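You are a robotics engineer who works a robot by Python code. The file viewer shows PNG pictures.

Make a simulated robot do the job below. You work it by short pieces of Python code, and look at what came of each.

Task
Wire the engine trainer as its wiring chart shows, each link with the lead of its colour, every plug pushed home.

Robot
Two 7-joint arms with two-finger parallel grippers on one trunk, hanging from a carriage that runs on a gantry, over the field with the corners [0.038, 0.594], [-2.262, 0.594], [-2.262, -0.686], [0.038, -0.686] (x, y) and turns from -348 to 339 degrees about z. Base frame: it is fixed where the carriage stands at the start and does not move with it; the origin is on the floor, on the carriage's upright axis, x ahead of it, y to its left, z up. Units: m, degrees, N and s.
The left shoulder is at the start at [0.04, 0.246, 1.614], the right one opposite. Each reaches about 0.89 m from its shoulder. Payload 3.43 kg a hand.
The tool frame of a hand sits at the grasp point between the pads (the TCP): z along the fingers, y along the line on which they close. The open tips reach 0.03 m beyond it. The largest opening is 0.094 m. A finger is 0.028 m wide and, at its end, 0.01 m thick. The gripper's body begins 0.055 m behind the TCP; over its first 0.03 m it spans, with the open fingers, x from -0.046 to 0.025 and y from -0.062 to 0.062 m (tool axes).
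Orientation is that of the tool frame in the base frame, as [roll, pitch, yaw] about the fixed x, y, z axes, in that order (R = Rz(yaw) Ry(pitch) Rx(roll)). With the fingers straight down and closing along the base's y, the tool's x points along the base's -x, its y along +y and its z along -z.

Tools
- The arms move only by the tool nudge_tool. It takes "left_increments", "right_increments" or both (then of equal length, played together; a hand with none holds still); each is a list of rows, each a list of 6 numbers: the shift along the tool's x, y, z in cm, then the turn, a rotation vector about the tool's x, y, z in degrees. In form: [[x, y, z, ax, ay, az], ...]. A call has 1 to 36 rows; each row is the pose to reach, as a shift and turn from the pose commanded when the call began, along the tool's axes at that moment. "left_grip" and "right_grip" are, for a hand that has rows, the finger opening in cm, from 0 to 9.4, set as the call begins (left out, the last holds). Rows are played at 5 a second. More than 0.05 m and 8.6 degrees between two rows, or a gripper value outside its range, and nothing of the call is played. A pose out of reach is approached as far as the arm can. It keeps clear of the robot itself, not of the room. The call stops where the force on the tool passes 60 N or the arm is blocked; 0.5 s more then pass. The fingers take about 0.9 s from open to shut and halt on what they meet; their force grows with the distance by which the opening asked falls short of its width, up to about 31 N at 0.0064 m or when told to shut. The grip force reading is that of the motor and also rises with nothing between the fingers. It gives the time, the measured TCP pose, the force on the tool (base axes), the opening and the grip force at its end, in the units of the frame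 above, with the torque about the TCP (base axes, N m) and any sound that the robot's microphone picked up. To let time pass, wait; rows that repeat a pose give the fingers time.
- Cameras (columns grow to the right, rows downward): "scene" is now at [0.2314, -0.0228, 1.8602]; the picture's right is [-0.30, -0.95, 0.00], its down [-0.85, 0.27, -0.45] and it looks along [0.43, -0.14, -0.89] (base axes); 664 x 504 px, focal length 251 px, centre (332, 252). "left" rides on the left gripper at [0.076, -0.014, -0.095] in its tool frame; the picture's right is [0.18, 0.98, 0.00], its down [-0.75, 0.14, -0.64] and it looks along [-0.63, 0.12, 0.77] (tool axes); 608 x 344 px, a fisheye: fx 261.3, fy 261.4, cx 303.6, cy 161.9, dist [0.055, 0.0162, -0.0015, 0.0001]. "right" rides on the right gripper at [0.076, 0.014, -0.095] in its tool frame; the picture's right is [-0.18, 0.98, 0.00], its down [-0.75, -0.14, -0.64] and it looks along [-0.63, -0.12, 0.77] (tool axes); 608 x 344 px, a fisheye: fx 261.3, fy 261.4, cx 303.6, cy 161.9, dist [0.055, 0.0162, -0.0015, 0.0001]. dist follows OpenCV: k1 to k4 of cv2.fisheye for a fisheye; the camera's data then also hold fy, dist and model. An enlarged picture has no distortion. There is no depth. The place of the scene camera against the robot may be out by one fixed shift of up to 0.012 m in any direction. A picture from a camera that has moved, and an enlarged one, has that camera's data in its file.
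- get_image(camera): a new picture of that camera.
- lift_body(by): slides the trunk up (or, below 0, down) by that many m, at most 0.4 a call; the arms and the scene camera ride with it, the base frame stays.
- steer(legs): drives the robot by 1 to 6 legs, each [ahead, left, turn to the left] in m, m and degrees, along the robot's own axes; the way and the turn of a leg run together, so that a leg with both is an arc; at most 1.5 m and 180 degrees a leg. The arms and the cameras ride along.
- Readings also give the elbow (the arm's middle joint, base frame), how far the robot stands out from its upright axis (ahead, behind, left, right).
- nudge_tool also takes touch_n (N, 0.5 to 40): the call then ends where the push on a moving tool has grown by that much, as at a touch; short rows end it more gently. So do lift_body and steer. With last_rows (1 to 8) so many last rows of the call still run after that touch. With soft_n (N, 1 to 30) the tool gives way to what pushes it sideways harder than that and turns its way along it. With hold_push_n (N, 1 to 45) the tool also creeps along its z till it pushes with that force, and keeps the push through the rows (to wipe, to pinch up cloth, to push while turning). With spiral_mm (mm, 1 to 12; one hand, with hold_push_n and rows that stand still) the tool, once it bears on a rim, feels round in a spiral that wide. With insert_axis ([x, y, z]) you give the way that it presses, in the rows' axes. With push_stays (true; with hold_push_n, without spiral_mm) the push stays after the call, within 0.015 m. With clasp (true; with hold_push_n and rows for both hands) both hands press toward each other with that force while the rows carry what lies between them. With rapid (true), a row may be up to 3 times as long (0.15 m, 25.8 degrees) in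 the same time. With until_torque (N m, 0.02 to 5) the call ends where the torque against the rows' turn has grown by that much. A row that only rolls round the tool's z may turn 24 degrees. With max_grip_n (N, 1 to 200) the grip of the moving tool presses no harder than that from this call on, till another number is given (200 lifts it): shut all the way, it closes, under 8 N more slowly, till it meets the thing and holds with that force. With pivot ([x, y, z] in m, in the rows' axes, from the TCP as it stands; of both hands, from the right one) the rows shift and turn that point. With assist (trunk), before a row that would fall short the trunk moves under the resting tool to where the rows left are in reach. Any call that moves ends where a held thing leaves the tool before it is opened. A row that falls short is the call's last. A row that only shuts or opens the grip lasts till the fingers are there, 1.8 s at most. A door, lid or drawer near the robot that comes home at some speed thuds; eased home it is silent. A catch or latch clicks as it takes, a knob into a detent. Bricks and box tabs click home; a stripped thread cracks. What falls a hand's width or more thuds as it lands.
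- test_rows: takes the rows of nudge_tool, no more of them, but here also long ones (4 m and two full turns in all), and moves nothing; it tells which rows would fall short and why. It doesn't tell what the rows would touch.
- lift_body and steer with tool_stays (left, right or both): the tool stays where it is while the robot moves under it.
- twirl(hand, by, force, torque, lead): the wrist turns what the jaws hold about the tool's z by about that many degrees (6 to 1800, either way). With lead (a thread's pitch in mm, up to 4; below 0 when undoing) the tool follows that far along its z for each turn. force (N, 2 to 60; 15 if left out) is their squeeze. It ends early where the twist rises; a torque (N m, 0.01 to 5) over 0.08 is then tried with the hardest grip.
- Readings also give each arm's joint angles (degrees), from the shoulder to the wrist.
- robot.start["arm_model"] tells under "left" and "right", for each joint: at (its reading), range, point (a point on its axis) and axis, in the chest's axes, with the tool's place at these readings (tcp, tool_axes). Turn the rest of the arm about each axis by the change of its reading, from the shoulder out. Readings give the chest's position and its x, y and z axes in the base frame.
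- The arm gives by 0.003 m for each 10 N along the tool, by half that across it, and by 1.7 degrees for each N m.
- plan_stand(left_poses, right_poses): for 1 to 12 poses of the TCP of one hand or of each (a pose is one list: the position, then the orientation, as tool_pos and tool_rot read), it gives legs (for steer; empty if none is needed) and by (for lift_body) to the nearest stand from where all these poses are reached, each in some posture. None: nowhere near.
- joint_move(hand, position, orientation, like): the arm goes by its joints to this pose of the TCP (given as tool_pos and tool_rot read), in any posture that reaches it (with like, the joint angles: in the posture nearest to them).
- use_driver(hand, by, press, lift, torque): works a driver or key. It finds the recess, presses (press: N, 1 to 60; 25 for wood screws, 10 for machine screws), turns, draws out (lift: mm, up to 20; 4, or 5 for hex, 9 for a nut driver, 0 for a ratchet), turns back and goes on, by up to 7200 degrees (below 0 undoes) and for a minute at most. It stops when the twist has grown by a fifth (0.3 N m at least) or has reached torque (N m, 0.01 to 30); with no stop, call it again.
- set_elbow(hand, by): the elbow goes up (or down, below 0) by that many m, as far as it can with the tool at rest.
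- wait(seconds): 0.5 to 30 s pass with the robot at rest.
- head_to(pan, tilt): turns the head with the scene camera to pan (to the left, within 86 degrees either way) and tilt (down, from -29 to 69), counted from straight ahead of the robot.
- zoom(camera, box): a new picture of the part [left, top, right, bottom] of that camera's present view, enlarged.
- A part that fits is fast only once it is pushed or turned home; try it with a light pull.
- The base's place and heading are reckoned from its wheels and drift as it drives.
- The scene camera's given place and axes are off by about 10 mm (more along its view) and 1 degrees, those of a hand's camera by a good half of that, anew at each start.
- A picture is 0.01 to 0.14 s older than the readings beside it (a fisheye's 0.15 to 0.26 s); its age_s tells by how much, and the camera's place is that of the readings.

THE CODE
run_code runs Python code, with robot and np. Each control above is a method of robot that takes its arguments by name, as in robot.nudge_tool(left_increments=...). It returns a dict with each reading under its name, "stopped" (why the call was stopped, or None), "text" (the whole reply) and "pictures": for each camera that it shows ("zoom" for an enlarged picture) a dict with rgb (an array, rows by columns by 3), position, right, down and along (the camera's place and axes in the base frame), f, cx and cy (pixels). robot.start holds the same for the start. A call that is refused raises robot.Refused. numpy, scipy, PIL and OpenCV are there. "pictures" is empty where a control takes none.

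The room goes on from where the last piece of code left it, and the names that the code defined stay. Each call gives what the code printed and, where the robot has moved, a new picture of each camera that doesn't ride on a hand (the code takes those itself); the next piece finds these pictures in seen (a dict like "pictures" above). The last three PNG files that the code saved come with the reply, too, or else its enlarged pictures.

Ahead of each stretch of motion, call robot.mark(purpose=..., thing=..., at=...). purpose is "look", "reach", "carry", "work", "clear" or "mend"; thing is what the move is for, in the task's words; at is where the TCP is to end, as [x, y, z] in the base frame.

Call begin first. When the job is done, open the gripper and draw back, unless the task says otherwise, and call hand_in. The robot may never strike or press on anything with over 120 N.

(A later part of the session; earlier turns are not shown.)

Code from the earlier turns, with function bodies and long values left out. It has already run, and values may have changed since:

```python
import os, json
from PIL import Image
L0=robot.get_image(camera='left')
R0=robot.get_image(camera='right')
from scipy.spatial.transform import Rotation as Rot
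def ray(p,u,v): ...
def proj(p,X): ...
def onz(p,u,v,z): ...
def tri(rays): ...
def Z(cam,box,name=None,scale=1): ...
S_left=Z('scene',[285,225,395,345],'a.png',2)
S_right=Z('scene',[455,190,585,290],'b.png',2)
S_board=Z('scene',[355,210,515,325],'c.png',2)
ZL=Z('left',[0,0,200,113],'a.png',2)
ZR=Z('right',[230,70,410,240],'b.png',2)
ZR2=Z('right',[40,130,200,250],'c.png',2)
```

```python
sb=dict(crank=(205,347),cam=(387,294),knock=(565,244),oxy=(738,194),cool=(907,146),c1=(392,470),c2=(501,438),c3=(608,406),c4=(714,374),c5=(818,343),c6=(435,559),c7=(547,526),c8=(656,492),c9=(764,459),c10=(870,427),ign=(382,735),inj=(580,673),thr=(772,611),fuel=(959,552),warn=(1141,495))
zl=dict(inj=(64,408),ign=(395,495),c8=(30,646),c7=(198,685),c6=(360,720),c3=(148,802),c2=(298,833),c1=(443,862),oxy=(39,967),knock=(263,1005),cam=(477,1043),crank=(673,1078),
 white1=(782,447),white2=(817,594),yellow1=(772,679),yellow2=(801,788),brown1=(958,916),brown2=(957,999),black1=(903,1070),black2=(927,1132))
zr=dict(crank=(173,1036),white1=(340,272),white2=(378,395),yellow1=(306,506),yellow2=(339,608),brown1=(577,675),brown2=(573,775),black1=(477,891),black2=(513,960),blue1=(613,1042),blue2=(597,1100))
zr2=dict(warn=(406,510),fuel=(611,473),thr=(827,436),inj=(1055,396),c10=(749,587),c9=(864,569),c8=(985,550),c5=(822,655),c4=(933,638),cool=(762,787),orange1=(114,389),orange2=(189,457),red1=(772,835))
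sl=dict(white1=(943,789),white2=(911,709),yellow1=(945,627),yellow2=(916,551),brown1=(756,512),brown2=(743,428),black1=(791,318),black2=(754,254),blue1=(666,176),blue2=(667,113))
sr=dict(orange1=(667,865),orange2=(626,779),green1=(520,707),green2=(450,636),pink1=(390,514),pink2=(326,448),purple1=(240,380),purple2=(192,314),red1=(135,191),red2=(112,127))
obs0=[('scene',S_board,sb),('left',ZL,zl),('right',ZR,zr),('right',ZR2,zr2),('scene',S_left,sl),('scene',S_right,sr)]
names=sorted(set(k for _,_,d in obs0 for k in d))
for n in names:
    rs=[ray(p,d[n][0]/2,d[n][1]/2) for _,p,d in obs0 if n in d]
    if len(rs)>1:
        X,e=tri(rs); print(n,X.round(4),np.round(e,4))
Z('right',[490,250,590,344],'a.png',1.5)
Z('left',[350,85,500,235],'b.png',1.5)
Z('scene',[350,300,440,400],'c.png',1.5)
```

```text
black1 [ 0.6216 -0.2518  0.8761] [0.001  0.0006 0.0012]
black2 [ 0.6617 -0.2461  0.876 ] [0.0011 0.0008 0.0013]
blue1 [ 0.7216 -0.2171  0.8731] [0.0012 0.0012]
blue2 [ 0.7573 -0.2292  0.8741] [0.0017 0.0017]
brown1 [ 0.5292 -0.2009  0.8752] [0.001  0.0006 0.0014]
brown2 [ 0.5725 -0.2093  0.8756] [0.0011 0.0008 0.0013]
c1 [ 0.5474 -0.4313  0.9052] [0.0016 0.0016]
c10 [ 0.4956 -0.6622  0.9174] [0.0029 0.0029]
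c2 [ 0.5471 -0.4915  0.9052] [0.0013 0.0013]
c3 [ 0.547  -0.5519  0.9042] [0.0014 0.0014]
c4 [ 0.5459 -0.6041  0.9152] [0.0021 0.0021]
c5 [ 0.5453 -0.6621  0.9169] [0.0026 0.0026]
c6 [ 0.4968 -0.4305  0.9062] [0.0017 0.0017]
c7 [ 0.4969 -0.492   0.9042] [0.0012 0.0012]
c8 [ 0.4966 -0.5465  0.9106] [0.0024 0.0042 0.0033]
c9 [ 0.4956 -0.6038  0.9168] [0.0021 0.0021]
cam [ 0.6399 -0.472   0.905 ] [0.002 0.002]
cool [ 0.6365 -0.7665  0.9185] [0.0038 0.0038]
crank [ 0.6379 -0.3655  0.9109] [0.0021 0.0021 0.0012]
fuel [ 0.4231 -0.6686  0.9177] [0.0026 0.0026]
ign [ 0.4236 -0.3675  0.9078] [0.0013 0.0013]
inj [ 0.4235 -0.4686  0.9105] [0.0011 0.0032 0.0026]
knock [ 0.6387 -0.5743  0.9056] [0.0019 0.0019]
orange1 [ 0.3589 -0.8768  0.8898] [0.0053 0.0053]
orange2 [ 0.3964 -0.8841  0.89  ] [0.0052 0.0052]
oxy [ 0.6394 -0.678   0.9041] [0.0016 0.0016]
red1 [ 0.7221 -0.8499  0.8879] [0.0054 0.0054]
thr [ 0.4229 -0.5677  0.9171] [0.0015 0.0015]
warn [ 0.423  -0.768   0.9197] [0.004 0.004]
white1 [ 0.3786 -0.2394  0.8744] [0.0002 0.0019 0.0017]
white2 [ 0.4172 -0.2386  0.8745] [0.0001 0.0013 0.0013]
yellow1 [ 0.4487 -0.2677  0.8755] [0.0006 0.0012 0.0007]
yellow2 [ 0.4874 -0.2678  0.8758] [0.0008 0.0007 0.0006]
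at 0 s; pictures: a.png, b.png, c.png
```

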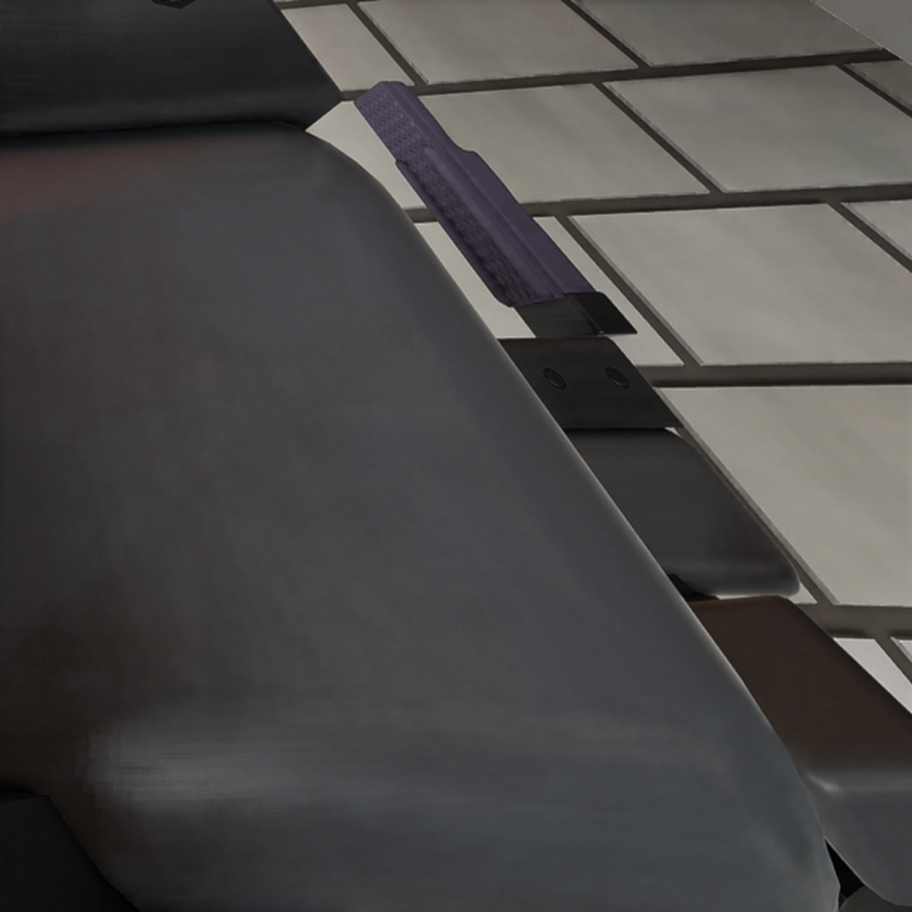

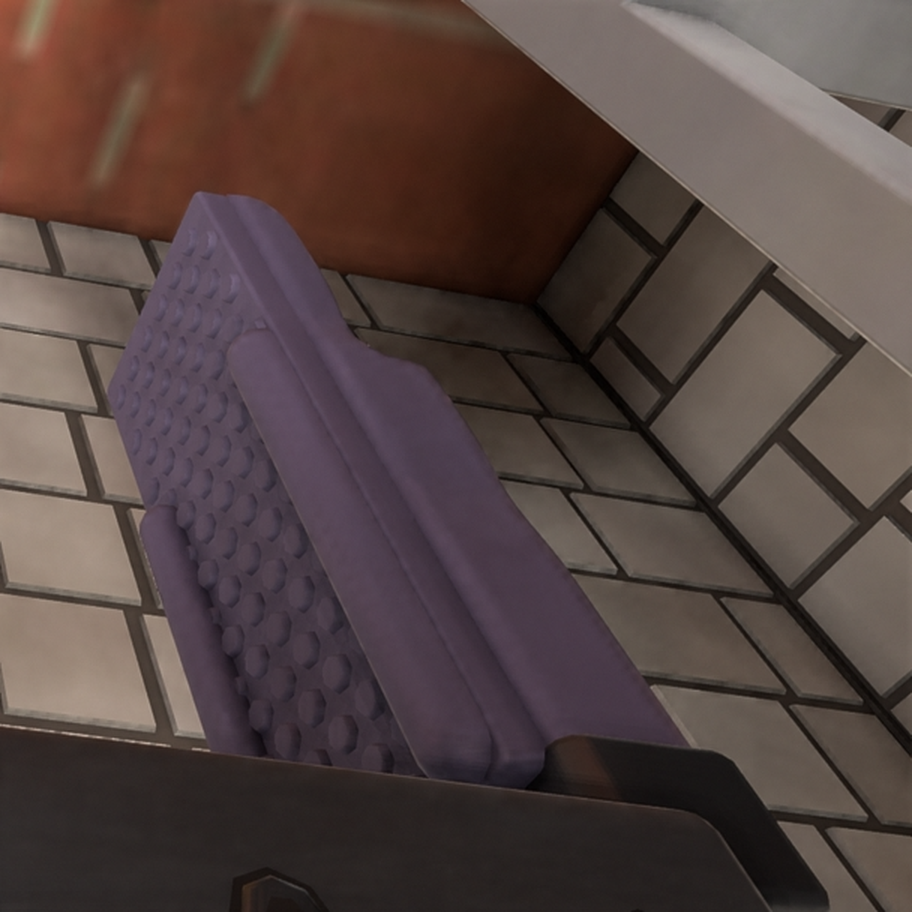

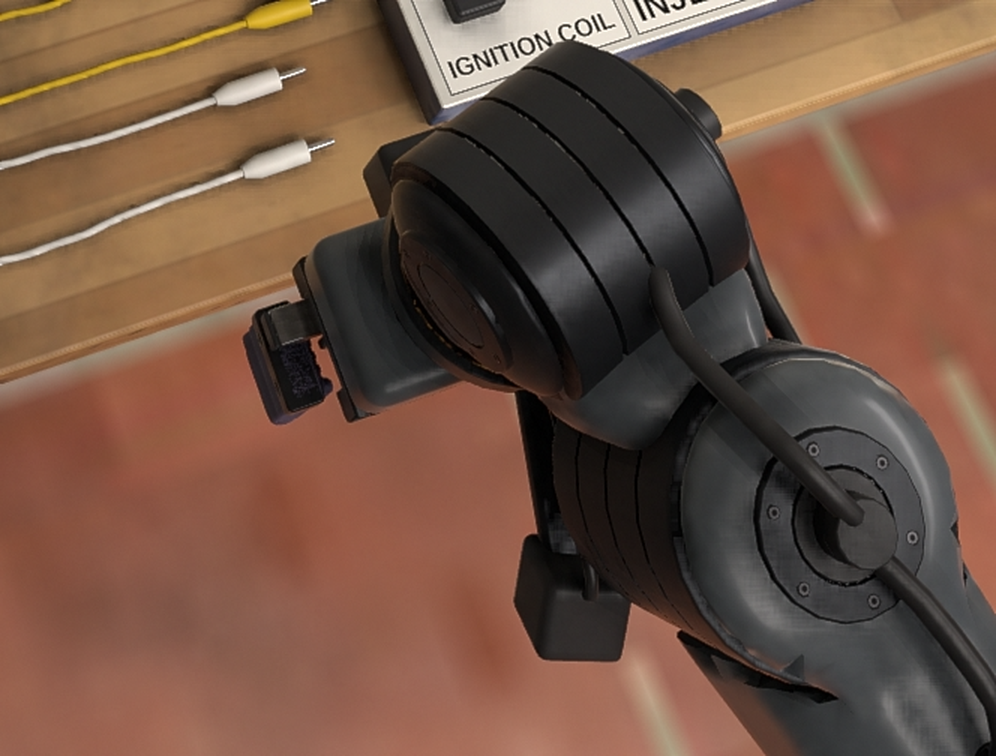

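```python
from scipy.optimize import least_squares
def corr(p,c):
    # c: shift (cam axes, m) and rotation vector (cam axes, rad)
    A=np.array([p['right'],p['down'],p['along']]).T
    U,_,Vt=np.linalg.svd(A);A=U@Vt
    A2=A@Rot.from_rotvec(c[3:6]).as_matrix()
    q=dict(p); q['position']=p['position']+A@c[:3]; q['right'],q['down'],q['along']=A2.T
    return q
SOCK=list(sb.keys()); TIPS=[n for n in names if n not in SOCK]
def unpack(x):
    C={'scene':x[0:6],'left':x[6:12],'right':x[12:18]}; zb,zt=x[18:20]
    P={n:np.array([x[20+2*i],x[21+2*i],zb if n in SOCK else zt]) for i,n in enumerate(names)}
    return C,P
def res(x):
    C,P=unpack(x); r=[]
    for cam,p,d in obs0:
        q=corr(p,C[cam])
        for n,uv in d.items(): r+=list((proj(q,P[n])-np.array(uv)/2)/0.6)
    r+=list(x[0:3]/0.008)+list(x[3:6]/0.012)+list(x[6:9]/0.004)+list(x[9:12]/0.007)+list(x[12:15]/0.004)+list(x[15:18]/0.007)
    return np.array(r)
x0=np.zeros(20+2*len(names)); x0[18:20]=0.91,0.876
for i,n in enumerate(names):
    for cam,p,d in obs0:
        if n in d and cam=='scene': x0[20+2*i:22+2*i]=onz(p,d[n][0]/2,d[n][1]/2,0.91 if n in SOCK else 0.876)[:2]
s=least_squares(res,x0); CC,P0=unpack(s.x)
print('rms',np.sqrt(np.mean(s.fun**2)));print({k:(v[:3].round(4),np.degrees(v[3:]).round(2)) for k,v in CC.items()})
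for n in SOCK+TIPS: print(n,P0[n].round(4))
zt=P0['white1'][2]; zb=P0['c1'][2]
q=corr(ZR,CC['right'])
pts=[(340,272),(394,260),(485,244),(526,235)]
X=[onz(q,u/2,v/2,zt) for u,v in pts]; print('plug stations',[round(np.linalg.norm(a-X[0]),4) for a in X])
print('diam',np.linalg.norm(onz(q,391/2,238/2,zt)-onz(q,399/2,282/2,zt)))
def plen(q,pts,z): 
    X=np.array([onz(q,u/2,v/2,z) for u,v in pts]); return np.linalg.norm(np.diff(X,axis=0),axis=1).sum()
ql=corr(S_left,CC['scene']); qr=corr(S_right,CC['scene'])
print('white',plen(ql,[(843,822),(680,885),(490,948),(445,940),(422,905),(440,868),(560,818),(700,782),(813,741)],zt))
print('yellow',plen(ql,[(846,657),(650,717),(490,772),(455,762),(442,725),(465,685),(650,630),(820,579)],zt))
print('red',plen(qr,[(240,190),(420,186),(585,174),(607,155),(595,120),(560,105),(440,103),(380,122),(217,126)],zt))
print('orange',plen(qr,[(788,855),(1080,840),(1170,822),(1187,790),(1160,750),(1080,732),(950,748),(747,771)],zt))
print('green',plen(qr,[(607,657),(740,577),(840,530),(885,485),(860,445),(800,427),(740,458),(538,588)],zt))
qb=corr(S_board,CC['scene'])
for n,uv,z in [('bFL',(35,325),zb),('bFR',(918,76),zb),('bNR',(1257,571),zb),('bNL',(272,892),zb),('chartL',(175,224),zt-0.007),('chartR',(828,35),zt-0.007)]: print(n,onz(qb,uv[0]/2,uv[1]/2,z).round(3))
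qs=corr(robot.start['pictures']['scene'],CC['scene'])
for n,uv in [('tNL',(297,360)),('tNR',(580,265)),('tFR',(495,167)),('tFL',(275,214))]: print(n,onz(qs,*uv,zt-0.007).round(3))
```

```text
rms 0.4957433942450263
{'scene': (array([0.0091, 0.0059, 0.0008]), array([ 0.33, -0.46, -0.22])), 'left': (array([ 0.0018,  0.0026, -0.    ]), array([ 0.15,  0.19, -0.37])), 'right': (array([-0.0003, -0.0003,  0.0008]), array([-0.03, -0.02,  0.81]))}
crank [ 0.6433 -0.3696  0.9045]
cam [ 0.6436 -0.4722  0.9045]
knock [ 0.643  -0.5754  0.9045]
oxy [ 0.6438 -0.6775  0.9045]
cool [ 0.6435 -0.7794  0.9045]
c1 [ 0.5505 -0.4322  0.9045]
c2 [ 0.5506 -0.4924  0.9045]
c3 [ 0.5507 -0.5521  0.9045]
c4 [ 0.5503 -0.612   0.9045]
c5 [ 0.5504 -0.6721  0.9045]
c6 [ 0.4998 -0.4326  0.9045]
c7 [ 0.5001 -0.4925  0.9045]
c8 [ 0.5003 -0.5518  0.9045]
c9 [ 0.5001 -0.6128  0.9045]
c10 [ 0.5001 -0.6723  0.9045]
ign [ 0.4256 -0.3709  0.9045]
inj [ 0.4259 -0.4735  0.9045]
thr [ 0.4265 -0.5763  0.9045]
fuel [ 0.4264 -0.6787  0.9045]
warn [ 0.4266 -0.7812  0.9045]
black1 [ 0.6254 -0.2536  0.8719]
black2 [ 0.6658 -0.2479  0.8719]
blue1 [ 0.7231 -0.2188  0.8719]
blue2 [ 0.7598 -0.2311  0.8719]
brown1 [ 0.5316 -0.202   0.8719]
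brown2 [ 0.5754 -0.2105  0.8719]
green1 [ 0.4419 -0.8782  0.8719]
green2 [ 0.4804 -0.8696  0.8719]
orange1 [ 0.3615 -0.893   0.8719]
orange2 [ 0.3998 -0.9008  0.8719]
pink1 [ 0.541  -0.8799  0.8719]
pink2 [ 0.5793 -0.8721  0.8719]
purple1 [ 0.6227 -0.8551  0.8719]
purple2 [ 0.6611 -0.8538  0.8719]
red1 [ 0.7314 -0.8657  0.8719]
red2 [ 0.768  -0.8757  0.8719]
white1 [ 0.3799 -0.2406  0.8719]
white2 [ 0.4186 -0.2397  0.8719]
yellow1 [ 0.4508 -0.2694  0.8719]
yellow2 [ 0.4898 -0.2696  0.8719]
plug stations [np.float64(0.0), np.float64(0.0148), np.float64(0.0392), np.float64(0.0502)]
diam 0.012699441439264986
white 0.4085741003328533
yellow 0.4111289552677111
red 0.3945677396665483
orange 0.38378886234014703
green 0.3878789458622185
bFL [ 0.682 -0.291  0.905]
bFR [ 0.682 -0.809  0.905]
bNR [ 0.374 -0.812  0.905]
bNL [ 0.374 -0.292  0.905]
chartL [ 0.738 -0.397  0.865]
chartR [ 0.743 -0.807  0.865]
tNL [0.325 0.078 0.865]
tNR [ 0.328 -1.174  0.865]
tFR [ 0.933 -1.158  0.865]
tFL [0.988 0.025 0.865]
at 0 s; pictures: none, as the robot has not moved
```

```python
AM=robot.start['arm_model']
def rv(axis,a):
    K=np.array([[0,-axis[2],axis[1]],[axis[2],0,-axis[0]],[-axis[1],axis[0],0]])
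    return np.eye(3)+np.sin(a)*K+(1-np.cos(a))*K@K
MOD={}
for h in AM:
    m=AM[h]; ax=np.array(m['axis']); ax/=np.linalg.norm(ax,axis=1)[:,None]
    MOD[h]=dict(at=np.radians(m['at']),lo=np.radians(np.array(m['range'])[:,0]),hi=np.radians(np.array(m['range'])[:,1]),pt=np.array(m['point']),ax=ax,tcp=np.array(m['tcp']),R=Rot.from_matrix(np.array(m['tool_axes']).T).as_matrix())
def fk(h,q):
    m=MOD[h]; R=np.eye(3); t=np.zeros(3); pts=[];axs=[]
    for i in range(7):
        pts.append(R@m['pt'][i]+t); axs.append(R@m['ax'][i])
        Ri=rv(m['ax'][i],q[i]-m['at'][i]); t=R@(m['pt'][i]-Ri@m['pt'][i])+t; R=R@Ri
    return R@m['tcp']+t,R@m['R'],np.array(pts),np.array(axs)
def ik(h,p,R,q0,it=80,marg=np.radians(3)):
    m=MOD[h]; q=np.clip(np.array(q0,float),m['lo']+marg,m['hi']-marg); mid=(m['lo']+m['hi'])/2; hw=(m['hi']-m['lo'])/2
    for k in range(it):
        P,Rc,pts,axs=fk(h,q)
        e=np.r_[p-P,0.3*Rot.from_matrix(R@Rc.T).as_rotvec()]
        J=np.vstack([np.cross(axs,P-pts).T,0.3*axs.T])
        free=np.ones(7)
        for _ in range(3):
            Jf=J*free
            Ji=Jf.T@np.linalg.inv(Jf@Jf.T+1e-4*np.eye(6))
            g=-0.15*((q-mid)/hw)**5*free if k<it-15 else np.zeros(7)
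            dq=Ji@e+(np.eye(7)-Ji@Jf)@g
            bad=((q<=m['lo']+marg+1e-6)&(dq<0))|((q>=m['hi']-marg-1e-6)&(dq>0))
            if not (bad&(free>0)).any(): break
            free[bad]=0
        n=np.abs(dq).max()
        if n>0.3: dq*=0.3/n
        q=np.clip(q+dq,m['lo']+marg,m['hi']-marg)
        if n<2e-4: break
    P,Rc,pts,axs=fk(h,q)
    return q,np.linalg.norm(np.r_[p-P,0.3*Rot.from_matrix(R@Rc.T).as_rotvec()])
ALPHA=np.radians(60)
def Rpick(u,al=ALPHA):
    u=np.array([u[0],u[1],0.]);u/=np.linalg.norm(u); zz=np.array([0,0,1.])
    z=np.sin(al)*u-np.cos(al)*zz; x=np.cos(al)*u+np.sin(al)*zz
    return np.array([x,np.cross(z,x),z]).T
def Rins(az,al=ALPHA):
    d=np.array([np.cos(np.radians(az)),np.sin(np.radians(az)),0]); zz=np.array([0,0,1.])
    z=-np.cos(al)*d-np.sin(al)*zz; x=np.sin(al)*d-np.cos(al)*zz
    return np.array([x,np.cross(z,x),z]).T
rear_l=dict(white1=(843,822),white2=(813,741),yellow1=(846,657),yellow2=(820,579),brown1=(655,514),brown2=(648,450),black1=(706,351),black2=(672,293),blue1=(574,174),blue2=(576,110))
rear_r=dict(orange1=(788,855),orange2=(747,771),green1=(607,657),green2=(538,588),pink1=(478,468),pink2=(414,404),purple1=(338,353),purple2=(288,287),red1=(240,190),red2=(217,126))
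PLUG={}
for q_,dd,tt in((ql,rear_l,sl),(qr,rear_r,sr)):
    for n,uv in dd.items():
        r_=onz(q_,uv[0]/2,uv[1]/2,zt); t_=onz(q_,tt[n][0]/2,tt[n][1]/2,zt); u=t_-r_
        PLUG[n]=(t_,u/np.linalg.norm(u)); print(n,t_.round(3),round(np.linalg.norm(u),4),round(np.degrees(np.arctan2(u[1],u[0])),1))
def tochest(st,p,R):
    Rc=Rot.from_euler('z',st[2],degrees=True).as_matrix()
    return Rc.T@(p-np.array([st[0],st[1],st[3]])),Rc.T@R
def pickpose(n):
    t,u=PLUG[n]; R=Rpick(u); c1=t-u*0.032; c1[2]=zt-0.0055
    return c1-R@np.array([-0.014,0,0.03]),R
def inspose(s,az,up=0.0):
    R=Rins(az); return P0[s]+np.array([0,0,up+0.015])-R@TIP0,R
TIP0=np.array([-0.014,0,0.03])+0.032*np.array([np.cos(ALPHA),0,np.sin(ALPHA)])+0.0055*np.array([np.sin(ALPHA),0,-np.cos(ALPHA)])
print(TIP0)
rng=np.random.default_rng(0)
def solve(h,st,p,R,n=6):
    pc,Rc=tochest(st,p,R); best=None; m=MOD[h]
    for k in range(n):
        q0=m['at'] if k==0 else rng.uniform(m['lo']*0.7,m['hi']*0.7)
        if k==1: q0=m['at']+np.radians([0,30,0,0,0,60,150])
        if k==2: q0=m['at']+np.radians([0,30,0,0,0,60,-150])
        q,e=ik(h,pc,Rc,q0)
        mg=np.min(np.minimum(q-m['lo'],m['hi']-q))
        sc=(e>0.002)*(10+e)-mg
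        if best is None or sc<best[0]: best=(sc,q,e,mg)
    return best[1:]
import time;t0=time.time()
for st in [(0.035,-0.3,-10,1.3)]:
    for n in rear_l:
        q,e,mg=solve('left',st,*pickpose(n)); print(n,np.degrees(q).round(),round(e,3))
    for s_ in ['c1','knock','c8','inj','c6','fuel','c7','crank','c3','cool']:
        q,e,mg=solve('left',st,*inspose(s_,180)); print(s_,np.degrees(q).round(),round(e,3))
print(time.time()-t0)
```

```text
white1 [ 0.379 -0.24   0.872] 0.0492 -89.7
white2 [ 0.418 -0.239  0.872] 0.049 -89.6
yellow1 [ 0.45  -0.269  0.872] 0.0502 -90.6
yellow2 [ 0.49  -0.27   0.872] 0.0493 -90.9
brown1 [ 0.532 -0.202  0.872] 0.0496 -106.3
brown2 [ 0.575 -0.211  0.872] 0.049 -93.6
black1 [ 0.625 -0.254  0.872] 0.0477 -84.7
black2 [ 0.665 -0.248  0.872] 0.0485 -79.9
blue1 [ 0.723 -0.219  0.872] 0.0489 -108.9
blue2 [ 0.76  -0.231  0.872] 0.0492 -109.7
orange1 [ 0.361 -0.893  0.872] 0.0518 77.5
orange2 [ 0.4   -0.901  0.872] 0.0523 76.6
green1 [ 0.442 -0.878  0.872] 0.0509 100.5
green2 [ 0.48  -0.87   0.872] 0.0512 99.9
pink1 [ 0.541 -0.88   0.872] 0.052 99.7
pink2 [ 0.579 -0.872  0.872] 0.0519 99.2
purple1 [ 0.623 -0.855  0.872] 0.051 89.2
purple2 [ 0.661 -0.854  0.872] 0.0508 89.7
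red1 [ 0.731 -0.866  0.872] 0.0501 73.1
red2 [ 0.768 -0.876  0.872] 0.0508 73.1
[0.00676314 0.         0.05496281]
white1 [  12.   71.  -54.  119.  -25.   14. -147.] 0.0
white2 [  43.   71.  -87.  114.  -16.   18. -141.] 0.0
yellow1 [  58.   65. -101.  109.  -13.   19. -135.] 0.0
yellow2 [  59.   61.  -98.  102.  -16.   23. -135.] 0.0
brown1 [  73.   54. -111.   80.  -26.   51. -147.] 0.0
brown2 [  70.   56. -107.   81.  -16.   43. -135.] 0.0
black1 [  59.   51.  -88.   78.  -24.   32. -134.] 0.0
black2 [  64.   49.  -96.   73.  -15.   33. -126.] 0.0
blue1 [  70.   23. -121.   22.    0.   84. -123.] 0.045
blue2 [  71.   22. -120.   22.    0.   83. -121.] 0.079
c1 [  31.    1.  -52.   97.   -6. -100.   66.] 0.0
knock [ 52. -20. -50.  49. -14. -82.  75.] 0.015
c8 [  39.  -13.  -64.   79.    3. -100.   71.] 0.0
inj [  33.   -0.  -71.  104.    3. -110.   77.] 0.0
c6 [  31.    4.  -60.  103.    2. -105.   67.] 0.0
fuel [ 39. -20. -73.  75.  -3. -95.  85.] 0.07
c7 [  34.   -5.  -62.   92.   -2. -103.   72.] 0.0
crank [ 31.   3. -36.  90. -14. -93.  59.] 0.0
c3 [ 41. -15. -57.  71. -10. -95.  76.] 0.0
cool [ 53. -20. -54.  50. -33. -76. 101.] 0.198
7.1740429401397705
at 0 s; pictures: none, as the robot has not moved
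```

```python
def bfk(h,Q):
    m=MOD[h]; N=len(Q); R=np.tile(np.eye(3),(N,1,1)); t=np.zeros((N,3)); pts=np.zeros((N,7,3)); axs=np.zeros((N,7,3))
    for i in range(7):
        a=m['ax'][i]; K=np.array([[0,-a[2],a[1]],[a[2],0,-a[0]],[-a[1],a[0],0]])
        pts[:,i]=R@m['pt'][i]+t; axs[:,i]=R@a
        d=(Q[:,i]-m['at'][i])[:,None,None]
        Ri=np.eye(3)+np.sin(d)*K+(1-np.cos(d))*(K@K)
        t=np.einsum('nij,nj->ni',R,m['pt'][i]-Ri@m['pt'][i])+t; R=R@Ri
    return R@m['tcp']+t,R@m['R'],pts,axs
def bik(h,Pt,Rt,Q0,it=45,marg=np.radians(6)):
    m=MOD[h]; lo=m['lo']+marg; hi=m['hi']-marg; lo=lo.copy(); lo[3]=max(lo[3],np.radians(22)); Q=np.clip(Q0.copy(),lo,hi)
    for k in range(it):
        P,Rc,pts,axs=bfk(h,Q)
        e=np.concatenate([Pt-P,0.3*Rot.from_matrix(Rt@Rc.transpose(0,2,1)).as_rotvec()],1)
        J=np.concatenate([np.cross(axs,P[:,None]-pts),0.3*axs],2).transpose(0,2,1)
        free=np.ones_like(Q)
        for _ in range(2):
            Jf=J*free[:,None]
            dq=np.einsum('nij,ni->nj',Jf,np.linalg.solve(Jf@Jf.transpose(0,2,1)+2e-4*np.eye(6),e[...,None])[...,0])
            free=free*~(((Q<=lo+1e-6)&(dq<0))|((Q>=hi-1e-6)&(dq>0)))
        n=np.abs(dq).max(1,keepdims=True); dq*=np.minimum(1,0.35/np.maximum(n,1e-9))
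        Q=np.clip(Q+dq,lo,hi)
    P,Rc,pts,axs=bfk(h,Q)
    e=np.concatenate([Pt-P,0.3*Rot.from_matrix(Rt@Rc.transpose(0,2,1)).as_rotvec()],1)
    return Q,np.linalg.norm(e,axis=1)
SEEDS={'left':np.radians([[55,55,-90,90,-15,25,-135],[35,5,-50,90,0,-95,60],[30,20,-30,90,0,-60,-60],[40,10,-50,80,30,-30,140]])}
SEEDS['right']=SEEDS['left']*np.array([1,1,1,1,1,1,1])
for h in ('left','right'):
    P_,R_,_,_=fk(h,SEEDS['left'][0]); print(h,P_.round(3),R_.round(2).tolist())
```

```text
left [ 0.512  0.165 -0.41 ] [[0.06, -0.97, 0.25], [-0.46, -0.25, -0.85], [0.88, -0.06, -0.46]]
right [ 0.512 -0.165 -0.41 ] [[0.06, 0.96, 0.25], [0.46, -0.25, 0.85], [0.88, 0.06, -0.46]]
at 0 s; pictures: none, as the robot has not moved
```

```python
ys=np.round(np.arange(-0.68,0.25,0.08),2); hs=np.arange(-45,46,15)
def reachmap(h,p,R,zc):
    sts=[(0.035,y,hd,zc) for y in ys for hd in hs]
    PR=[tochest(s_,p,R) for s_ in sts]; Pt=np.array([a for a,b in PR]); Rt=np.array([b for a,b in PR]); N=len(sts)
    S=SEEDS[h]
    Q,e=bik(h,np.tile(Pt,(len(S),1)),np.tile(Rt,(len(S),1,1)),np.repeat(S,N,0))
    return (e.reshape(len(S),N).min(0)<0.002).reshape(len(ys),len(hs))
def showmaps(items):
    print('      '+' '.join(f'{n[:9]:9s}' for n,_ in items))
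    for i,y in enumerate(ys): print(f'{y:5.2f} '+' '.join(''.join('#' if b else '.' for b in M[i])+'  ' for _,M in items))
t0=time.time()
for zc in (1.2,1.32):
    print('z',zc,'headings',hs)
    showmaps([('L'+n,reachmap('left',*pickpose(n),zc)) for n in ['white1','yellow2','brown1','black2','blue1','blue2']]+[('R'+n,reachmap('right',*pickpose(n),zc)) for n in ['white1','yellow2','brown1','black2','blue1','blue2']])
    showmaps([('L'+n+str(a),reachmap('left',*inspose(n,a),zc)) for n in ['crank','knock','c8','fuel','cool'] for a in (180,135,225)])
print(time.time()-t0)
```

```text
z 1.2 headings [-45 -30 -15   0  15  30  45]
      Lwhite1   Lyellow2  Lbrown1   Lblack2   Lblue1    Lblue2    Rwhite1   Ryellow2  Rbrown1   Rblack2   Rblue1    Rblue2   
-0.68 .#####.   #####..   .#.....   ###....   .......   .......   .......   .......   .......   .......   .......   .......  
-0.60 #######   ######.   ##.#...   ####...   .......   .......   .......   .......   .......   .......   .......   .......  
-0.52 #######   #######   #####..   #####..   #......   .......   .......   .......   .......   .......   .......   .......  
-0.44 #######   #######   #####..   #####..   ##.....   #......   .......   .......   .......   .......   .......   .......  
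-0.36 #######   #######   ######.   #####..   ###....   ##.....   .......   .......   .......   .......   .......   .......  
-0.28 ..#####   #######   ######.   #####..   ###....   ##.....   .......   .......   .......   .......   .......   .......  
-0.20 ..#####   ######.   ######.   #####..   ###....   ##.....   .......   .......   .......   .......   .......   .......  
-0.12 .######   ######.   #####..   #####..   ###....   ##.....   .......   .......   .......   .......   .......   .......  
-0.04 .#####.   #####..   #####..   ####...   ##.....   ##.....   .......   .......   .......   .......   .......   .......  
 0.04 ######.   #####..   ####...   ####...   ##.....   #......   .......   .......   .......   ..#...#   .......   .......  
 0.12 #####..   ####...   ####...   ###....   #......   #......   .......   .......   .......   ..#..##   .......   .......  
 0.20 ####...   ###....   ###....   ##.....   #......   .......   .......   #.....#   ......#   ..#####   ......#   .......  
      Lcrank180 Lcrank135 Lcrank225 Lknock180 Lknock135 Lknock225 Lc8180    Lc8135    Lc8225    Lfuel180  Lfuel135  Lfuel225  Lcool180  Lcool135  Lcool225 
-0.68 ..#####   ######.   #.####.   ..####.   ######.   ..###..   ...#.##   ...####   ..###..   ...##..   ...####   .###...   ####...   #####..   .##....  
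-0.60 .#####.   ######.   #.####.   ..###..   ######.   .###...   ..####.   ..#####   .###...   .###...   ...###.   ###....   ###....   ####...   ##.....  
-0.52 ..####.   ######.   ..###..   ####...   #####..   .##....   .####..   ..####.   ###....   ###....   .#.##..   ##.....   ###....   ###....   .......  
-0.44 ..###..   ######.   .####..   ####...   ####...   ##.....   ####...   .####..   ##.....   ##.....   ####...   #......   ##.....   ###....   .......  
-0.36 ####...   #####..   .##....   ###....   ####...   .......   ###....   .###...   ##.....   #......   ###....   .......   #......   ##.....   .......  
-0.28 ####...   #####..   .##....   ##.....   ###....   .#.....   ##.....   .###...   #......   #......   ##.....   .......   .......   #......   .......  
-0.20 ###....   ####...   ##.....   ##.....   ##.....   #......   #......   ###....   .......   .......   #......   .......   .......   .......   .......  
-0.12 ###....   ###....   .......   #......   ##.....   .......   #......   ##.....   .......   .......   #......   .......   .......   .......   .......  
-0.04 ##.....   ###....   .......   .......   #......   .......   .......   #......   .......   .......   .......   .......   .......   .......   .......  
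 0.04 #......   ##.....   .......   .......   .......   .......   .......   .......   .......   .......   .......   .......   .......   .......   .......  
 0.12 #......   #......   .......   .......   .......   .......   .......   .......   .......   .......   .......   .......   .......   .......   .......  
 0.20 .......   .......   .......   .......   .......   .......   .......   .......   .......   .......   .......   .......   .......   .......   .......  
z 1.32 headings [-45 -30 -15   0  15  30  45]
      Lwhite1   Lyellow2  Lbrown1   Lblack2   Lblue1    Lblue2    Rwhite1   Ryellow2  Rbrown1   Rblack2   Rblue1    Rblue2   
-0.68 ..####.   #####..   .......   .......   .......   .......   .......   .......   .......   .......   .......   .......  
-0.60 .######   .####..   ###....   ###....   .......   .......   .......   .......   .......   .......   .......   .......  
-0.52 .######   ######.   ####...   ####...   .......   .......   .......   .......   .......   .......   .......   .......  
-0.44 #######   ######.   #####..   ####...   .......   .......   .......   .......   .......   .......   .......   .......  
-0.36 #######   ######.   #####..   ####...   #......   .......   .......   .......   .......   ......#   .......   .......  
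-0.28 #######   ######.   #####..   #####..   ##.....   #......   .......   .......   .......   .......   .......   .......  
-0.20 #######   ######.   #####..   ####...   ##.....   #......   .......   .......   .......   .......   .......   .......  
-0.12 #######   #####..   #####..   ####...   ##.....   #......   .......   .......   .......   .......   .......   .......  
-0.04 ######.   #####..   ####...   ####...   #......   #......   .......   .......   ......#   ...#...   .......   .......  
 0.04 #####..   ####...   ####...   ###....   #......   .......   .......   .......   ......#   ...#..#   ......#   .......  
 0.12 ####...   ###....   ###....   ##.....   .......   .......   .......   .#.....   .....##   ...####   .....##   ......#  
 0.20 ###....   ###....   ##.....   ##.....   .......   .......   #......   .#...##   ..#...#   ..#####   .....##   ......#  
      Lcrank180 Lcrank135 Lcrank225 Lknock180 Lknock135 Lknock225 Lc8180    Lc8135    Lc8225    Lfuel180  Lfuel135  Lfuel225  Lcool180  Lcool135  Lcool225 
-0.68 ######.   ######.   ######.   ######.   ######.   .####..   ..#####   ..#####   ..####.   ..#####   ..#####   ###....   ####...   #####..   ###....  
-0.60 ######.   ######.   ######.   #####..   #####..   ####...   .#####.   .######   .###.#.   ######.   .#####.   ##.....   ###....   ####...   ###....  
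-0.52 ######.   ######.   #####..   #####..   #####..   ####...   .#####.   .#####.   ###....   #####..   #####..   ##.....   ###....   ###....   ##.....  
-0.44 ######.   ######.   .####..   ####...   ####...   ###....   #####..   #####..   ##.....   ###....   ####...   #......   ##.....   ###....   #......  
-0.36 #####..   #####..   ####...   ###....   ####...   ##.....   ####...   #####..   ##.....   ##.....   ###....   .......   #......   ##.....   .......  
-0.28 ####...   #####..   ###....   ##.....   ###....   #......   ###....   ####...   #......   #......   ##.....   .......   .......   #......   .......  
-0.20 ####...   ####...   ###....   ##.....   ##.....   .......   ##.....   ###....   .......   #......   #......   .......   .......   .......   .......  
-0.12 ###....   ###....   ##.....   #......   #......   .......   #......   ##.....   .......   .......   #......   .......   .......   .......   .......  
-0.04 ##.....   ###....   #......   .......   .......   .......   .......   #......   .......   .......   .......   .......   .......   .......   .......  
 0.04 #......   ##.....   .......   .......   .......   .......   .......   .......   .......   .......   .......   .......   .......   .......   .......  
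 0.12 .......   #......   .......   .......   .......   .......   .......   .......   .......   .......   .......   .......   .......   .......   .......  
 0.20 .......   .......   .......   .......   .......   .......   .......   .......   .......   .......   .......   .......   .......   .......   .......  
16.228673458099365
at 0 s; pictures: none, as the robot has not moved
```

```python
def allsol(h,st,p,R,N=300):
    pc,Rc=tochest(st,p,R); m=MOD[h]
    Q,e=bik(h,np.tile(pc,(N,1)),np.tile(Rc,(N,1,1)),rng.uniform(m['lo'],m['hi'],(N,7)),it=60,marg=np.radians(3))
    return np.degrees(Q[e<0.001])
for st in [(0.035,-0.55,0,1.30),(0.035,-0.55,0,1.45),(0.035,-0.42,-30,1.3),(0.035,-0.55,-25,1.4)]:
  for al in (60,50):
    for n in ['white1','black2']:
        t,u=PLUG[n]; p,_=pickpose(n); Q=allsol('left',st,p,Rpick(u,np.radians(al)))
        if len(Q)==0: print(st,al,n,'none'); continue
        pos=Q[Q[:,6]>0]; neg=Q[Q[:,6]<0]
        print(st,al,n,'neg',(neg[:,6].min().round(),neg[:,6].max().round()) if len(neg) else None,'pos',pos[np.argmin(pos[:,6])].round() if len(pos) else None)
```

```text
(0.035, -0.55, 0, 1.3) 60 white1 neg (np.float64(-169.0), np.float64(-151.0)) pos None
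(0.035, -0.55, 0, 1.3) 60 black2 neg (np.float64(-149.0), np.float64(-93.0)) pos [  58.   11.   63.   22.   32. -101.   31.]
(0.035, -0.55, 0, 1.3) 50 white1 neg (np.float64(-169.0), np.float64(-139.0)) pos None
(0.035, -0.55, 0, 1.3) 50 black2 neg (np.float64(-164.0), np.float64(-72.0)) pos [ 60.  10.  53.  22.  52. -97.  16.]
(0.035, -0.55, 0, 1.45) 60 white1 neg (np.float64(-169.0), np.float64(-123.0)) pos [ 24.  46. -46.  42. -81.  37. 147.]
(0.035, -0.55, 0, 1.45) 60 black2 none
(0.035, -0.55, 0, 1.45) 50 white1 neg (np.float64(-169.0), np.float64(-140.0)) pos [ 10.  46. -21.  58. -81.  13. 156.]
(0.035, -0.55, 0, 1.45) 50 black2 none
(0.035, -0.42, -30, 1.3) 60 white1 neg (np.float64(-159.0), np.float64(-133.0)) pos None
(0.035, -0.42, -30, 1.3) 60 black2 neg (np.float64(-169.0), np.float64(-110.0)) pos None
(0.035, -0.42, -30, 1.3) 50 white1 neg (np.float64(-169.0), np.float64(-129.0)) pos None
(0.035, -0.42, -30, 1.3) 50 black2 neg (np.float64(-169.0), np.float64(-123.0)) pos None
(0.035, -0.55, -25, 1.4) 60 white1 neg (np.float64(-169.0), np.float64(-121.0)) pos [-41.  47.  23.  71. -81.  34. 153.]
(0.035, -0.55, -25, 1.4) 60 black2 neg (np.float64(-165.0), np.float64(-100.0)) pos [  39.   32.   87.   22.   38. -102.   14.]
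(0.035, -0.55, -25, 1.4) 50 white1 neg (np.float64(-145.0), np.float64(-145.0)) pos [-44.  41.  34.  81. -81.  18. 160.]
(0.035, -0.55, -25, 1.4) 50 black2 neg (np.float64(-169.0), np.float64(-4.0)) pos [  39.   27.   75.   32.   53. -102.    4.]
at 0 s; pictures: none, as the robot has not moved
```

```python
def maxmargin(h,st,p,R,neg=None):
    Q=allsol(h,st,p,R,N=60)
    if neg is not None and len(Q): Q=Q[(Q[:,6]<-60)==neg]
    if len(Q)==0: return None
    m=MOD[h]; mg=np.minimum(Q-np.degrees(m['lo']),np.degrees(m['hi'])-Q).min(1); return Q[np.argmax(mg)].round().astype(int).tolist(),int(mg.max())
for zc in (1.30,1.36):
    st=(0.035,-0.55,0,zc); print('---',zc)
    for h,picks,ins in (('left',['white1','yellow1','brown1','black2'],[('c1',120),('knock',165),('inj',160),('c8',120),('c6',120),('fuel',175),('crank',150),('c7',120)]),
                        ('right',['orange1','green1','pink2','purple2'],[('c4',250),('cam',250),('c5',250),('warn',250),('c9',250),('oxy',250),('c10',250),('thr',250)])):
        for n in picks: print(h,n,maxmargin(h,st,*pickpose(n),neg=True))
        for s_,az in ins: print(h,s_,az,maxmargin(h,st,*inspose(s_,az)))
```

```text
--- 1.3
left white1 ([47, 80, -86, 93, -38, 50, -164], 7)
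left yellow1 ([77, 69, -121, 87, -21, 54, -149], 22)
left brown1 ([63, 40, -124, 26, 43, 99, -100], 16)
left black2 ([68, 37, -110, 31, -17, 74, -135], 28)
left c1 120 ([93, 47, -112, 109, -40, -4, 88], 34)
left knock 165 ([35, -3, -27, 83, -60, -82, 75], 19)
left inj 160 ([26, 32, -74, 134, 71, -98, -10], 9)
left c8 120 ([88, 33, -106, 113, -46, -17, 103], 30)
left c6 120 ([67, 54, -80, 118, -57, -15, 84], 26)
left fuel 175 ([29, 0, -71, 108, 1, -105, 66], 9)
left crank 150 ([80, 47, -94, 97, -51, -17, 103], 33)
left c7 120 ([78, 44, -94, 116, -52, -17, 93], 27)
right orange1 ([73, 89, -123, 100, -15, 48, -151], 21)
right green1 ([82, 62, -127, 73, -34, 67, -166], 5)
right pink2 ([63, 37, -122, 22, 36, 93, -101], 20)
right purple2 None
right c4 250 ([65, 40, -74, 101, -64, -10, 71], 20)
right cam 250 ([83, 12, -98, 68, -50, 4, 77], 33)
right c5 250 ([85, 49, -102, 105, -47, 1, 74], 36)
right warn 250 ([48, 76, -62, 126, -57, -2, 62], 18)
right c9 250 ([86, 44, -103, 114, -46, -7, 84], 30)
right oxy 250 ([91, 37, -110, 83, -43, 15, 70], 36)
right c10 250 ([90, 53, -110, 115, -43, -3, 79], 28)
right thr 250 ([73, 43, -90, 125, -56, -20, 91], 19)
--- 1.36
left white1 ([69, 71, -126, 86, -11, 54, -153], 18)
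left yellow1 ([71, 61, -127, 77, -5, 56, -144], 20)
left brown1 None
left black2 None
left c1 120 ([76, 47, -100, 103, -42, -9, 78], 40)
left knock 165 ([81, 10, -105, 78, -52, -29, 138], 31)
left inj 160 ([69, 35, -101, 127, -66, -55, 151], 16)
left c8 120 ([61, 34, -82, 106, -54, -27, 85], 29)
left c6 120 ([62, 52, -85, 112, -48, -18, 76], 31)
left fuel 175 ([29, 3, -76, 102, 1, -97, 70], 18)
left crank 150 ([76, 45, -99, 92, -42, -17, 100], 42)
left c7 120 ([62, 43, -84, 110, -51, -23, 81], 33)
right orange1 ([63, 80, -125, 90, 1, 50, -146], 22)
right green1 ([75, 55, -136, 65, -6, 70, -150], 11)
right pink2 None
right purple2 None
right c4 250 ([75, 39, -98, 98, -45, -6, 72], 39)
right cam 250 ([77, 9, -99, 62, -46, 3, 73], 32)
right c5 250 ([75, 47, -98, 99, -44, -2, 67], 39)
right warn 250 ([24, 69, -44, 119, -58, -8, 52], 24)
right c9 250 ([68, 44, -91, 108, -48, -13, 73], 35)
right oxy 250 ([73, 36, -90, 74, -52, 6, 56], 32)
right c10 250 ([65, 52, -87, 109, -49, -9, 67], 34)
right thr 250 ([53, 42, -77, 118, -57, -27, 77], 25)
at 0 s; pictures: none, as the robot has not moved
```

```python
sts=[(0.035,y,hd,zc) for y in (-0.56,-0.50,-0.44,-0.38) for hd in (-40,-30,-20,-10) for zc in (1.22,1.28,1.34)]
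def feas(h,sts,p,R,seeds,mg):
    PR=[tochest(s_,p,R) for s_ in sts]; Pt=np.array([a for a,b in PR]); Rt=np.array([b for a,b in PR]); N=len(sts)
    Q,e=bik(h,np.tile(Pt,(len(seeds),1)),np.tile(Rt,(len(seeds),1,1)),np.repeat(seeds,N,0),marg=np.radians(mg))
    return ((e<0.002)&(Q[:,3]>np.radians(20+mg))).reshape(len(seeds),N).any(0)
sp=np.radians([[55,55,-90,90,-15,25,-135],[70,60,-120,70,-10,55,-145],[30,65,-60,110,-20,10,-140]])
si=np.radians([[35,5,-50,90,0,-95,60],[75,45,-100,105,-45,-10,85],[60,25,-85,100,-40,-50,110]])
cols=[];tab=[]
for n in ['white1','yellow1','brown1','black2','blue1','blue2']:
    cols.append(n); tab.append(sum(feas('left',sts,*pickpose(n),sp,mg).astype(int) for mg in (4,10,16,22)))
for s_,az in [('c1',120),('knock',165),('inj',160),('c8',120),('c6',120),('fuel',175),('crank',150),('c7',120),('c3',120),('cool',160)]:
    cols.append(s_); tab.append(sum(feas('left',sts,*inspose(s_,az),si,mg).astype(int) for mg in (4,10,16,22)))
tab=np.array(tab).T; print(cols)
for s_,r in zip(sts,tab): print(s_[1:],r[:6],r[6:])
```

```text
['white1', 'yellow1', 'brown1', 'black2', 'blue1', 'blue2', 'c1', 'knock', 'inj', 'c8', 'c6', 'fuel', 'crank', 'c7', 'c3', 'cool']
(-0.56, -40, 1.22) [2 4 4 4 0 0] [1 1 0 0 0 0 2 0 0 2]
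(-0.56, -40, 1.28) [1 3 2 3 0 0] [1 3 0 0 0 0 3 0 1 3]
(-0.56, -40, 1.34) [1 2 3 3 0 0] [2 4 0 1 1 1 4 1 2 4]
(-0.56, -30, 1.22) [4 4 4 4 0 0] [1 1 0 0 0 0 3 0 2 2]
(-0.56, -30, 1.28) [4 4 4 4 0 0] [2 3 0 1 1 0 3 0 2 4]
(-0.56, -30, 1.34) [4 4 4 4 0 0] [3 4 0 2 1 1 4 1 3 4]
(-0.56, -20, 1.22) [4 4 3 4 0 0] [2 2 0 1 1 0 4 1 3 3]
(-0.56, -20, 1.28) [4 4 1 4 0 0] [3 3 0 2 2 0 4 2 4 3]
(-0.56, -20, 1.34) [4 4 3 4 0 0] [4 4 0 3 3 1 4 3 4 4]
(-0.56, -10, 1.22) [4 4 0 4 0 0] [4 3 0 3 2 0 4 2 4 3]
(-0.56, -10, 1.28) [4 3 1 4 0 0] [4 4 0 3 3 0 4 3 4 3]
(-0.56, -10, 1.34) [3 4 3 3 0 0] [4 4 1 4 4 2 4 4 4 3]
(-0.5, -40, 1.22) [4 4 4 4 1 0] [0 1 0 0 0 0 2 0 1 2]
(-0.5, -40, 1.28) [4 4 4 4 0 0] [1 3 0 0 0 0 2 0 2 3]
(-0.5, -40, 1.34) [3 4 4 4 0 0] [2 4 0 2 1 0 3 1 3 4]
(-0.5, -30, 1.22) [4 4 4 4 0 0] [1 1 0 1 0 0 3 0 2 3]
(-0.5, -30, 1.28) [4 4 4 4 0 0] [2 3 0 2 0 0 3 1 3 4]
(-0.5, -30, 1.34) [4 4 4 4 0 0] [3 4 0 3 1 1 4 2 4 4]
(-0.5, -20, 1.22) [4 4 2 4 0 0] [3 2 0 2 1 0 4 1 4 3]
(-0.5, -20, 1.28) [4 4 1 4 0 0] [3 3 0 3 2 0 4 2 4 3]
(-0.5, -20, 1.34) [4 4 3 4 0 0] [4 4 1 4 3 1 4 3 4 3]
(-0.5, -10, 1.22) [4 4 1 4 0 0] [4 3 0 4 2 0 4 3 4 1]
(-0.5, -10, 1.28) [4 4 2 4 0 0] [4 4 1 4 3 1 4 3 4 1]
(-0.5, -10, 1.34) [3 4 3 4 0 0] [4 4 2 4 4 2 4 4 4 1]
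(-0.44, -40, 1.22) [3 4 4 4 4 0] [0 1 0 1 0 0 2 0 2 3]
(-0.44, -40, 1.28) [4 4 4 4 2 0] [1 3 0 1 0 0 2 0 3 4]
(-0.44, -40, 1.34) [4 4 4 4 0 0] [2 4 0 2 1 1 3 2 4 4]
(-0.44, -30, 1.22) [3 4 4 4 2 0] [2 2 0 2 0 0 3 1 3 3]
(-0.44, -30, 1.28) [4 4 4 4 0 0] [2 3 0 3 1 0 4 2 4 3]
(-0.44, -30, 1.34) [4 4 4 4 0 0] [3 4 1 4 2 1 4 3 4 4]
(-0.44, -20, 1.22) [3 4 2 4 0 0] [3 2 0 3 1 0 4 2 4 1]
(-0.44, -20, 1.28) [4 4 2 4 0 0] [4 3 1 4 2 0 4 3 4 1]
(-0.44, -20, 1.34) [4 4 3 4 0 0] [4 4 2 4 3 2 4 4 4 1]
(-0.44, -10, 1.22) [4 4 3 4 0 0] [4 3 0 4 3 0 4 4 4 0]
(-0.44, -10, 1.28) [4 4 3 4 0 0] [4 3 2 4 3 1 4 4 4 0]
(-0.44, -10, 1.34) [4 4 3 4 0 0] [4 4 3 4 4 2 4 4 4 0]
(-0.38, -40, 1.22) [2 3 4 4 3 3] [1 1 0 2 0 0 2 1 3 3]
(-0.38, -40, 1.28) [4 4 4 4 4 0] [2 3 0 3 0 0 3 1 4 4]
(-0.38, -40, 1.34) [4 4 4 4 0 0] [3 4 1 4 2 1 4 2 4 4]
(-0.38, -30, 1.22) [2 3 4 4 4 0] [2 2 0 3 1 0 4 2 4 2]
(-0.38, -30, 1.28) [3 4 4 4 2 0] [3 3 1 4 2 0 4 3 4 2]
(-0.38, -30, 1.34) [4 4 4 4 0 0] [4 4 2 4 3 2 4 4 4 2]
(-0.38, -20, 1.22) [2 3 3 4 1 0] [4 3 0 4 2 0 4 3 4 0]
(-0.38, -20, 1.28) [3 4 4 4 0 0] [4 4 1 4 3 1 4 4 4 0]
(-0.38, -20, 1.34) [4 4 4 4 0 0] [4 4 3 4 4 2 4 4 4 0]
(-0.38, -10, 1.22) [3 4 4 4 0 0] [4 2 0 4 4 0 4 4 4 0]
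(-0.38, -10, 1.28) [4 4 4 4 0 0] [4 3 2 4 4 0 4 4 4 0]
(-0.38, -10, 1.34) [4 4 4 4 0 0] [4 3 3 4 4 1 4 4 4 0]
at 0 s; pictures: none, as the robot has not moved
```

```python
robot.mark(purpose='reach',thing='leads left of the engine trainer',at=[0.526,-0.61,1.196])
r=robot.steer(legs=[[0.107,-0.427,-20]])
print(r['text'])
LAST=r
```

```text
clock: 2.9
left_tool_pos: [0.5249, -0.6117, 1.1961]
left_tool_rot: [-180.0, 0.0, 159.5]
left_wrist_force: [0.2, 0.3, 0.0]
left_torque: [-0.02, 0.0, -0.02]
left_finger_gap: 0.0937
left_grasp_force: 0.1
left_joint angles: [26.3, -9.5, -30.5, 76.6, 22.2, -105.0, 9.9]
left_elbow: [0.2879, -0.3483, 1.3298]
right_tool_pos: [0.2156, -0.7006, 1.1775]
right_tool_rot: [180.0, 0.1, 159.6]
right_wrist_force: [-0.2, 0.3, 1.0]
right_torque: [0.02, -0.02, 0.03]
right_finger_gap: 0.0939
right_grasp_force: 0.1
right_joint angles: [-25.2, 6.6, -14.4, 132.2, -1.1, -106.3, 16.8]
right_elbow: [-0.1403, -0.6738, 1.2944]
trunk travel left (down, up): [-0.767, 0.014]
robot x, y, heading: [0.031, -0.4382, -20.6]
stands out: [0.571, 0.148, 0.312, 0.339]
chest position: [0.0295, -0.4406, 1.6126]
chest axes: [[0.9372, -0.3489, 0.0], [0.3489, 0.9372, -0.0001], [0.0, 0.0001, 1.0]]
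head pan, tilt: [-17.8, 63.3]
at 3 s; pictures: scene
```

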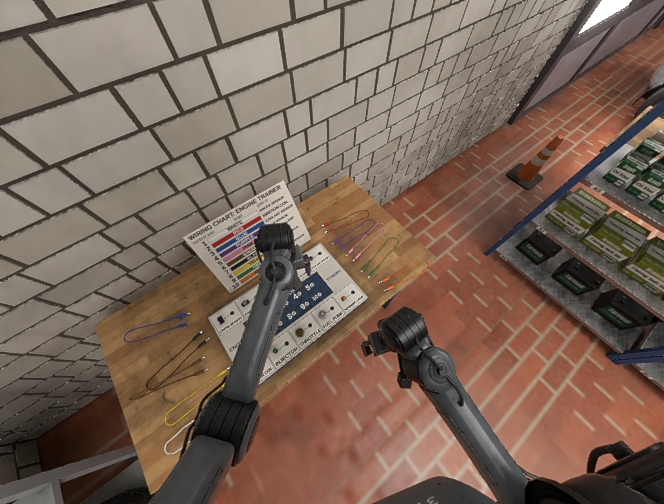

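```python
from scipy import ndimage as ndi
def projN(p,X):
    d=np.asarray(X)-p['position']; x,y,z=d@p['right'],d@p['down'],d@p['along']; fy=p.get('fy',p['f'])
    if p.get('model')=='fisheye':
        r=np.hypot(x,y)+1e-12; t=np.arctan2(r,z); k=p['dist']; td=t*(1+k[0]*t**2+k[1]*t**4+k[2]*t**6+k[3]*t**8)
        return np.stack([p['cx']+p['f']*td*x/r,p['cy']+fy*td*y/r],-1)
    return np.stack([p['cx']+p['f']*x/z,p['cy']+fy*y/z],-1)
def samp(p,X):
    uv=projN(p,X)-0.5; im=p['rgb'].astype(float)
    return np.stack([ndi.map_coordinates(im[...,c],[uv[...,1],uv[...,0]],order=1,mode='constant') for c in range(3)],-1)
def topview(p,c,hx,hy,z,res=0.0005):
    xs=np.arange(c[0]+hx,c[0]-hx,-res); ys=np.arange(c[1]+hy,c[1]-hy,-res)
    X=np.stack(np.broadcast_arrays(xs[:,None],ys[None,:],z),-1)
    return samp(p,X).astype(np.uint8)
def findsock(p,c,light,search=0.006):
    # ring edge on the plane z=c[2]; returns centre on that plane, radius, rms, share of good rays
    ang=np.linspace(0,2*np.pi,72,endpoint=False); D=np.stack([np.cos(ang),np.sin(ang),0*ang],1); sg=1 if light else -1
    g=np.arange(-search,search+1e-9,0.0007); G=np.stack(np.broadcast_arrays(g[:,None],g[None,:],0.),-1).reshape(-1,3)+c
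    I=lambda X: samp(p,X).mean(-1)
    sc=np.clip(sg*(I(G[:,None]+D[::2]*0.0070)-I(G[:,None]+D[::2]*0.0102)),-60,60).mean(1); c=G[np.argmax(sc)].copy()
    rr=np.arange(0.0062,0.0112,0.0001)
    for _ in range(3):
        pr=ndi.gaussian_filter1d(I(c+D[:,None]*rr[None,:,None]),2,axis=1,mode='nearest'); gr=-sg*np.gradient(pr,axis=1)
        k=gr.argmax(1); w=gr.max(1); rad=rr[k]; ok=w>0.35*np.percentile(w,75)
        A=np.c_[D[:,:2],np.ones(72)]
        for th in (0.001,0.0005,0.0003):
            if ok.sum()<8: return None
            s_=np.linalg.lstsq(A[ok],rad[ok],rcond=None)[0]; e=A@s_-rad; ok=(np.abs(e)<th)&(w>0.35*np.percentile(w,75))
        c[:2]+=s_[:2]
    return c,s_[2],e[ok].std(),ok.mean(),sc.max()
FULL={}
def full(cam):
    r=robot.get_image(camera=cam); FULL[cam]=r['pictures'][cam]; return FULL[cam]
def zoomat(cam,X,half,name=None,scale=1,p=None):
    p=p or full(cam); uv=proj(corr(p,CC[cam]),X); W,H=p['rgb'].shape[1],p['rgb'].shape[0]
    return Z(cam,[max(0,uv[0]-half),max(0,uv[1]-half),min(W,uv[0]+half),min(H,uv[1]+half)],name,scale)
OBS=[]  # (cam, stand id, picture without rgb, name, uv)
def nop(p): return {k:v for k,v in p.items() if k!='rgb'}
def logsocks(cam,p,stand,which=SOCK,search=0.006,verbose=True,P=None):
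    q=corr(p,CC[cam]); out={}; P=P or P0
    for n in which:
        uv=proj(q,P[n]); H,W=p['rgb'].shape[:2]
        if not(15<uv[0]<W-15 and 15<uv[1]<H-15): continue
        f=findsock(q,P[n].copy(),n[0]=='c' and n[1].isdigit(),search)
        if f is None or f[3]<0.7 or f[4]<30 or abs(f[1]-0.0087)>0.001: continue
        OBS.append((cam,stand,nop(p),n,proj(q,f[0]))); out[n]=f[0]
        if verbose: print(cam,n,((f[0]-P[n])*1000).round(1)[:2],'r %.2f rms %.2f ok %.2f'%(f[1]*1e3,f[2]*1e3,f[3]))
    return out
logsocks('scene',S_board,0,verbose=False);logsocks('left',ZL,0,verbose=False);logsocks('right',ZR,0,verbose=False);logsocks('right',ZR2,0,verbose=False);print(len(OBS))
pl=full('left'); Image.fromarray(pl['rgb']).resize((1216,688)).save('a.png')
z1=Z('left',[130,0,300,170]); z2=Z('left',[290,0,460,170]); 
logsocks('left',z1,1);logsocks('left',z2,1)
pr=full('right'); z3=zoomat('right',P0['c9'],75,p=pr); logsocks('right',z3,1)
z4=Z('scene',[215,240,375,385]); logsocks('scene',z4,1)
Image.fromarray(np.hstack([z1['rgb'],z2['rgb']])).save('b.png')
```

```text
32
at 3 s; pictures: a.png, b.png
```

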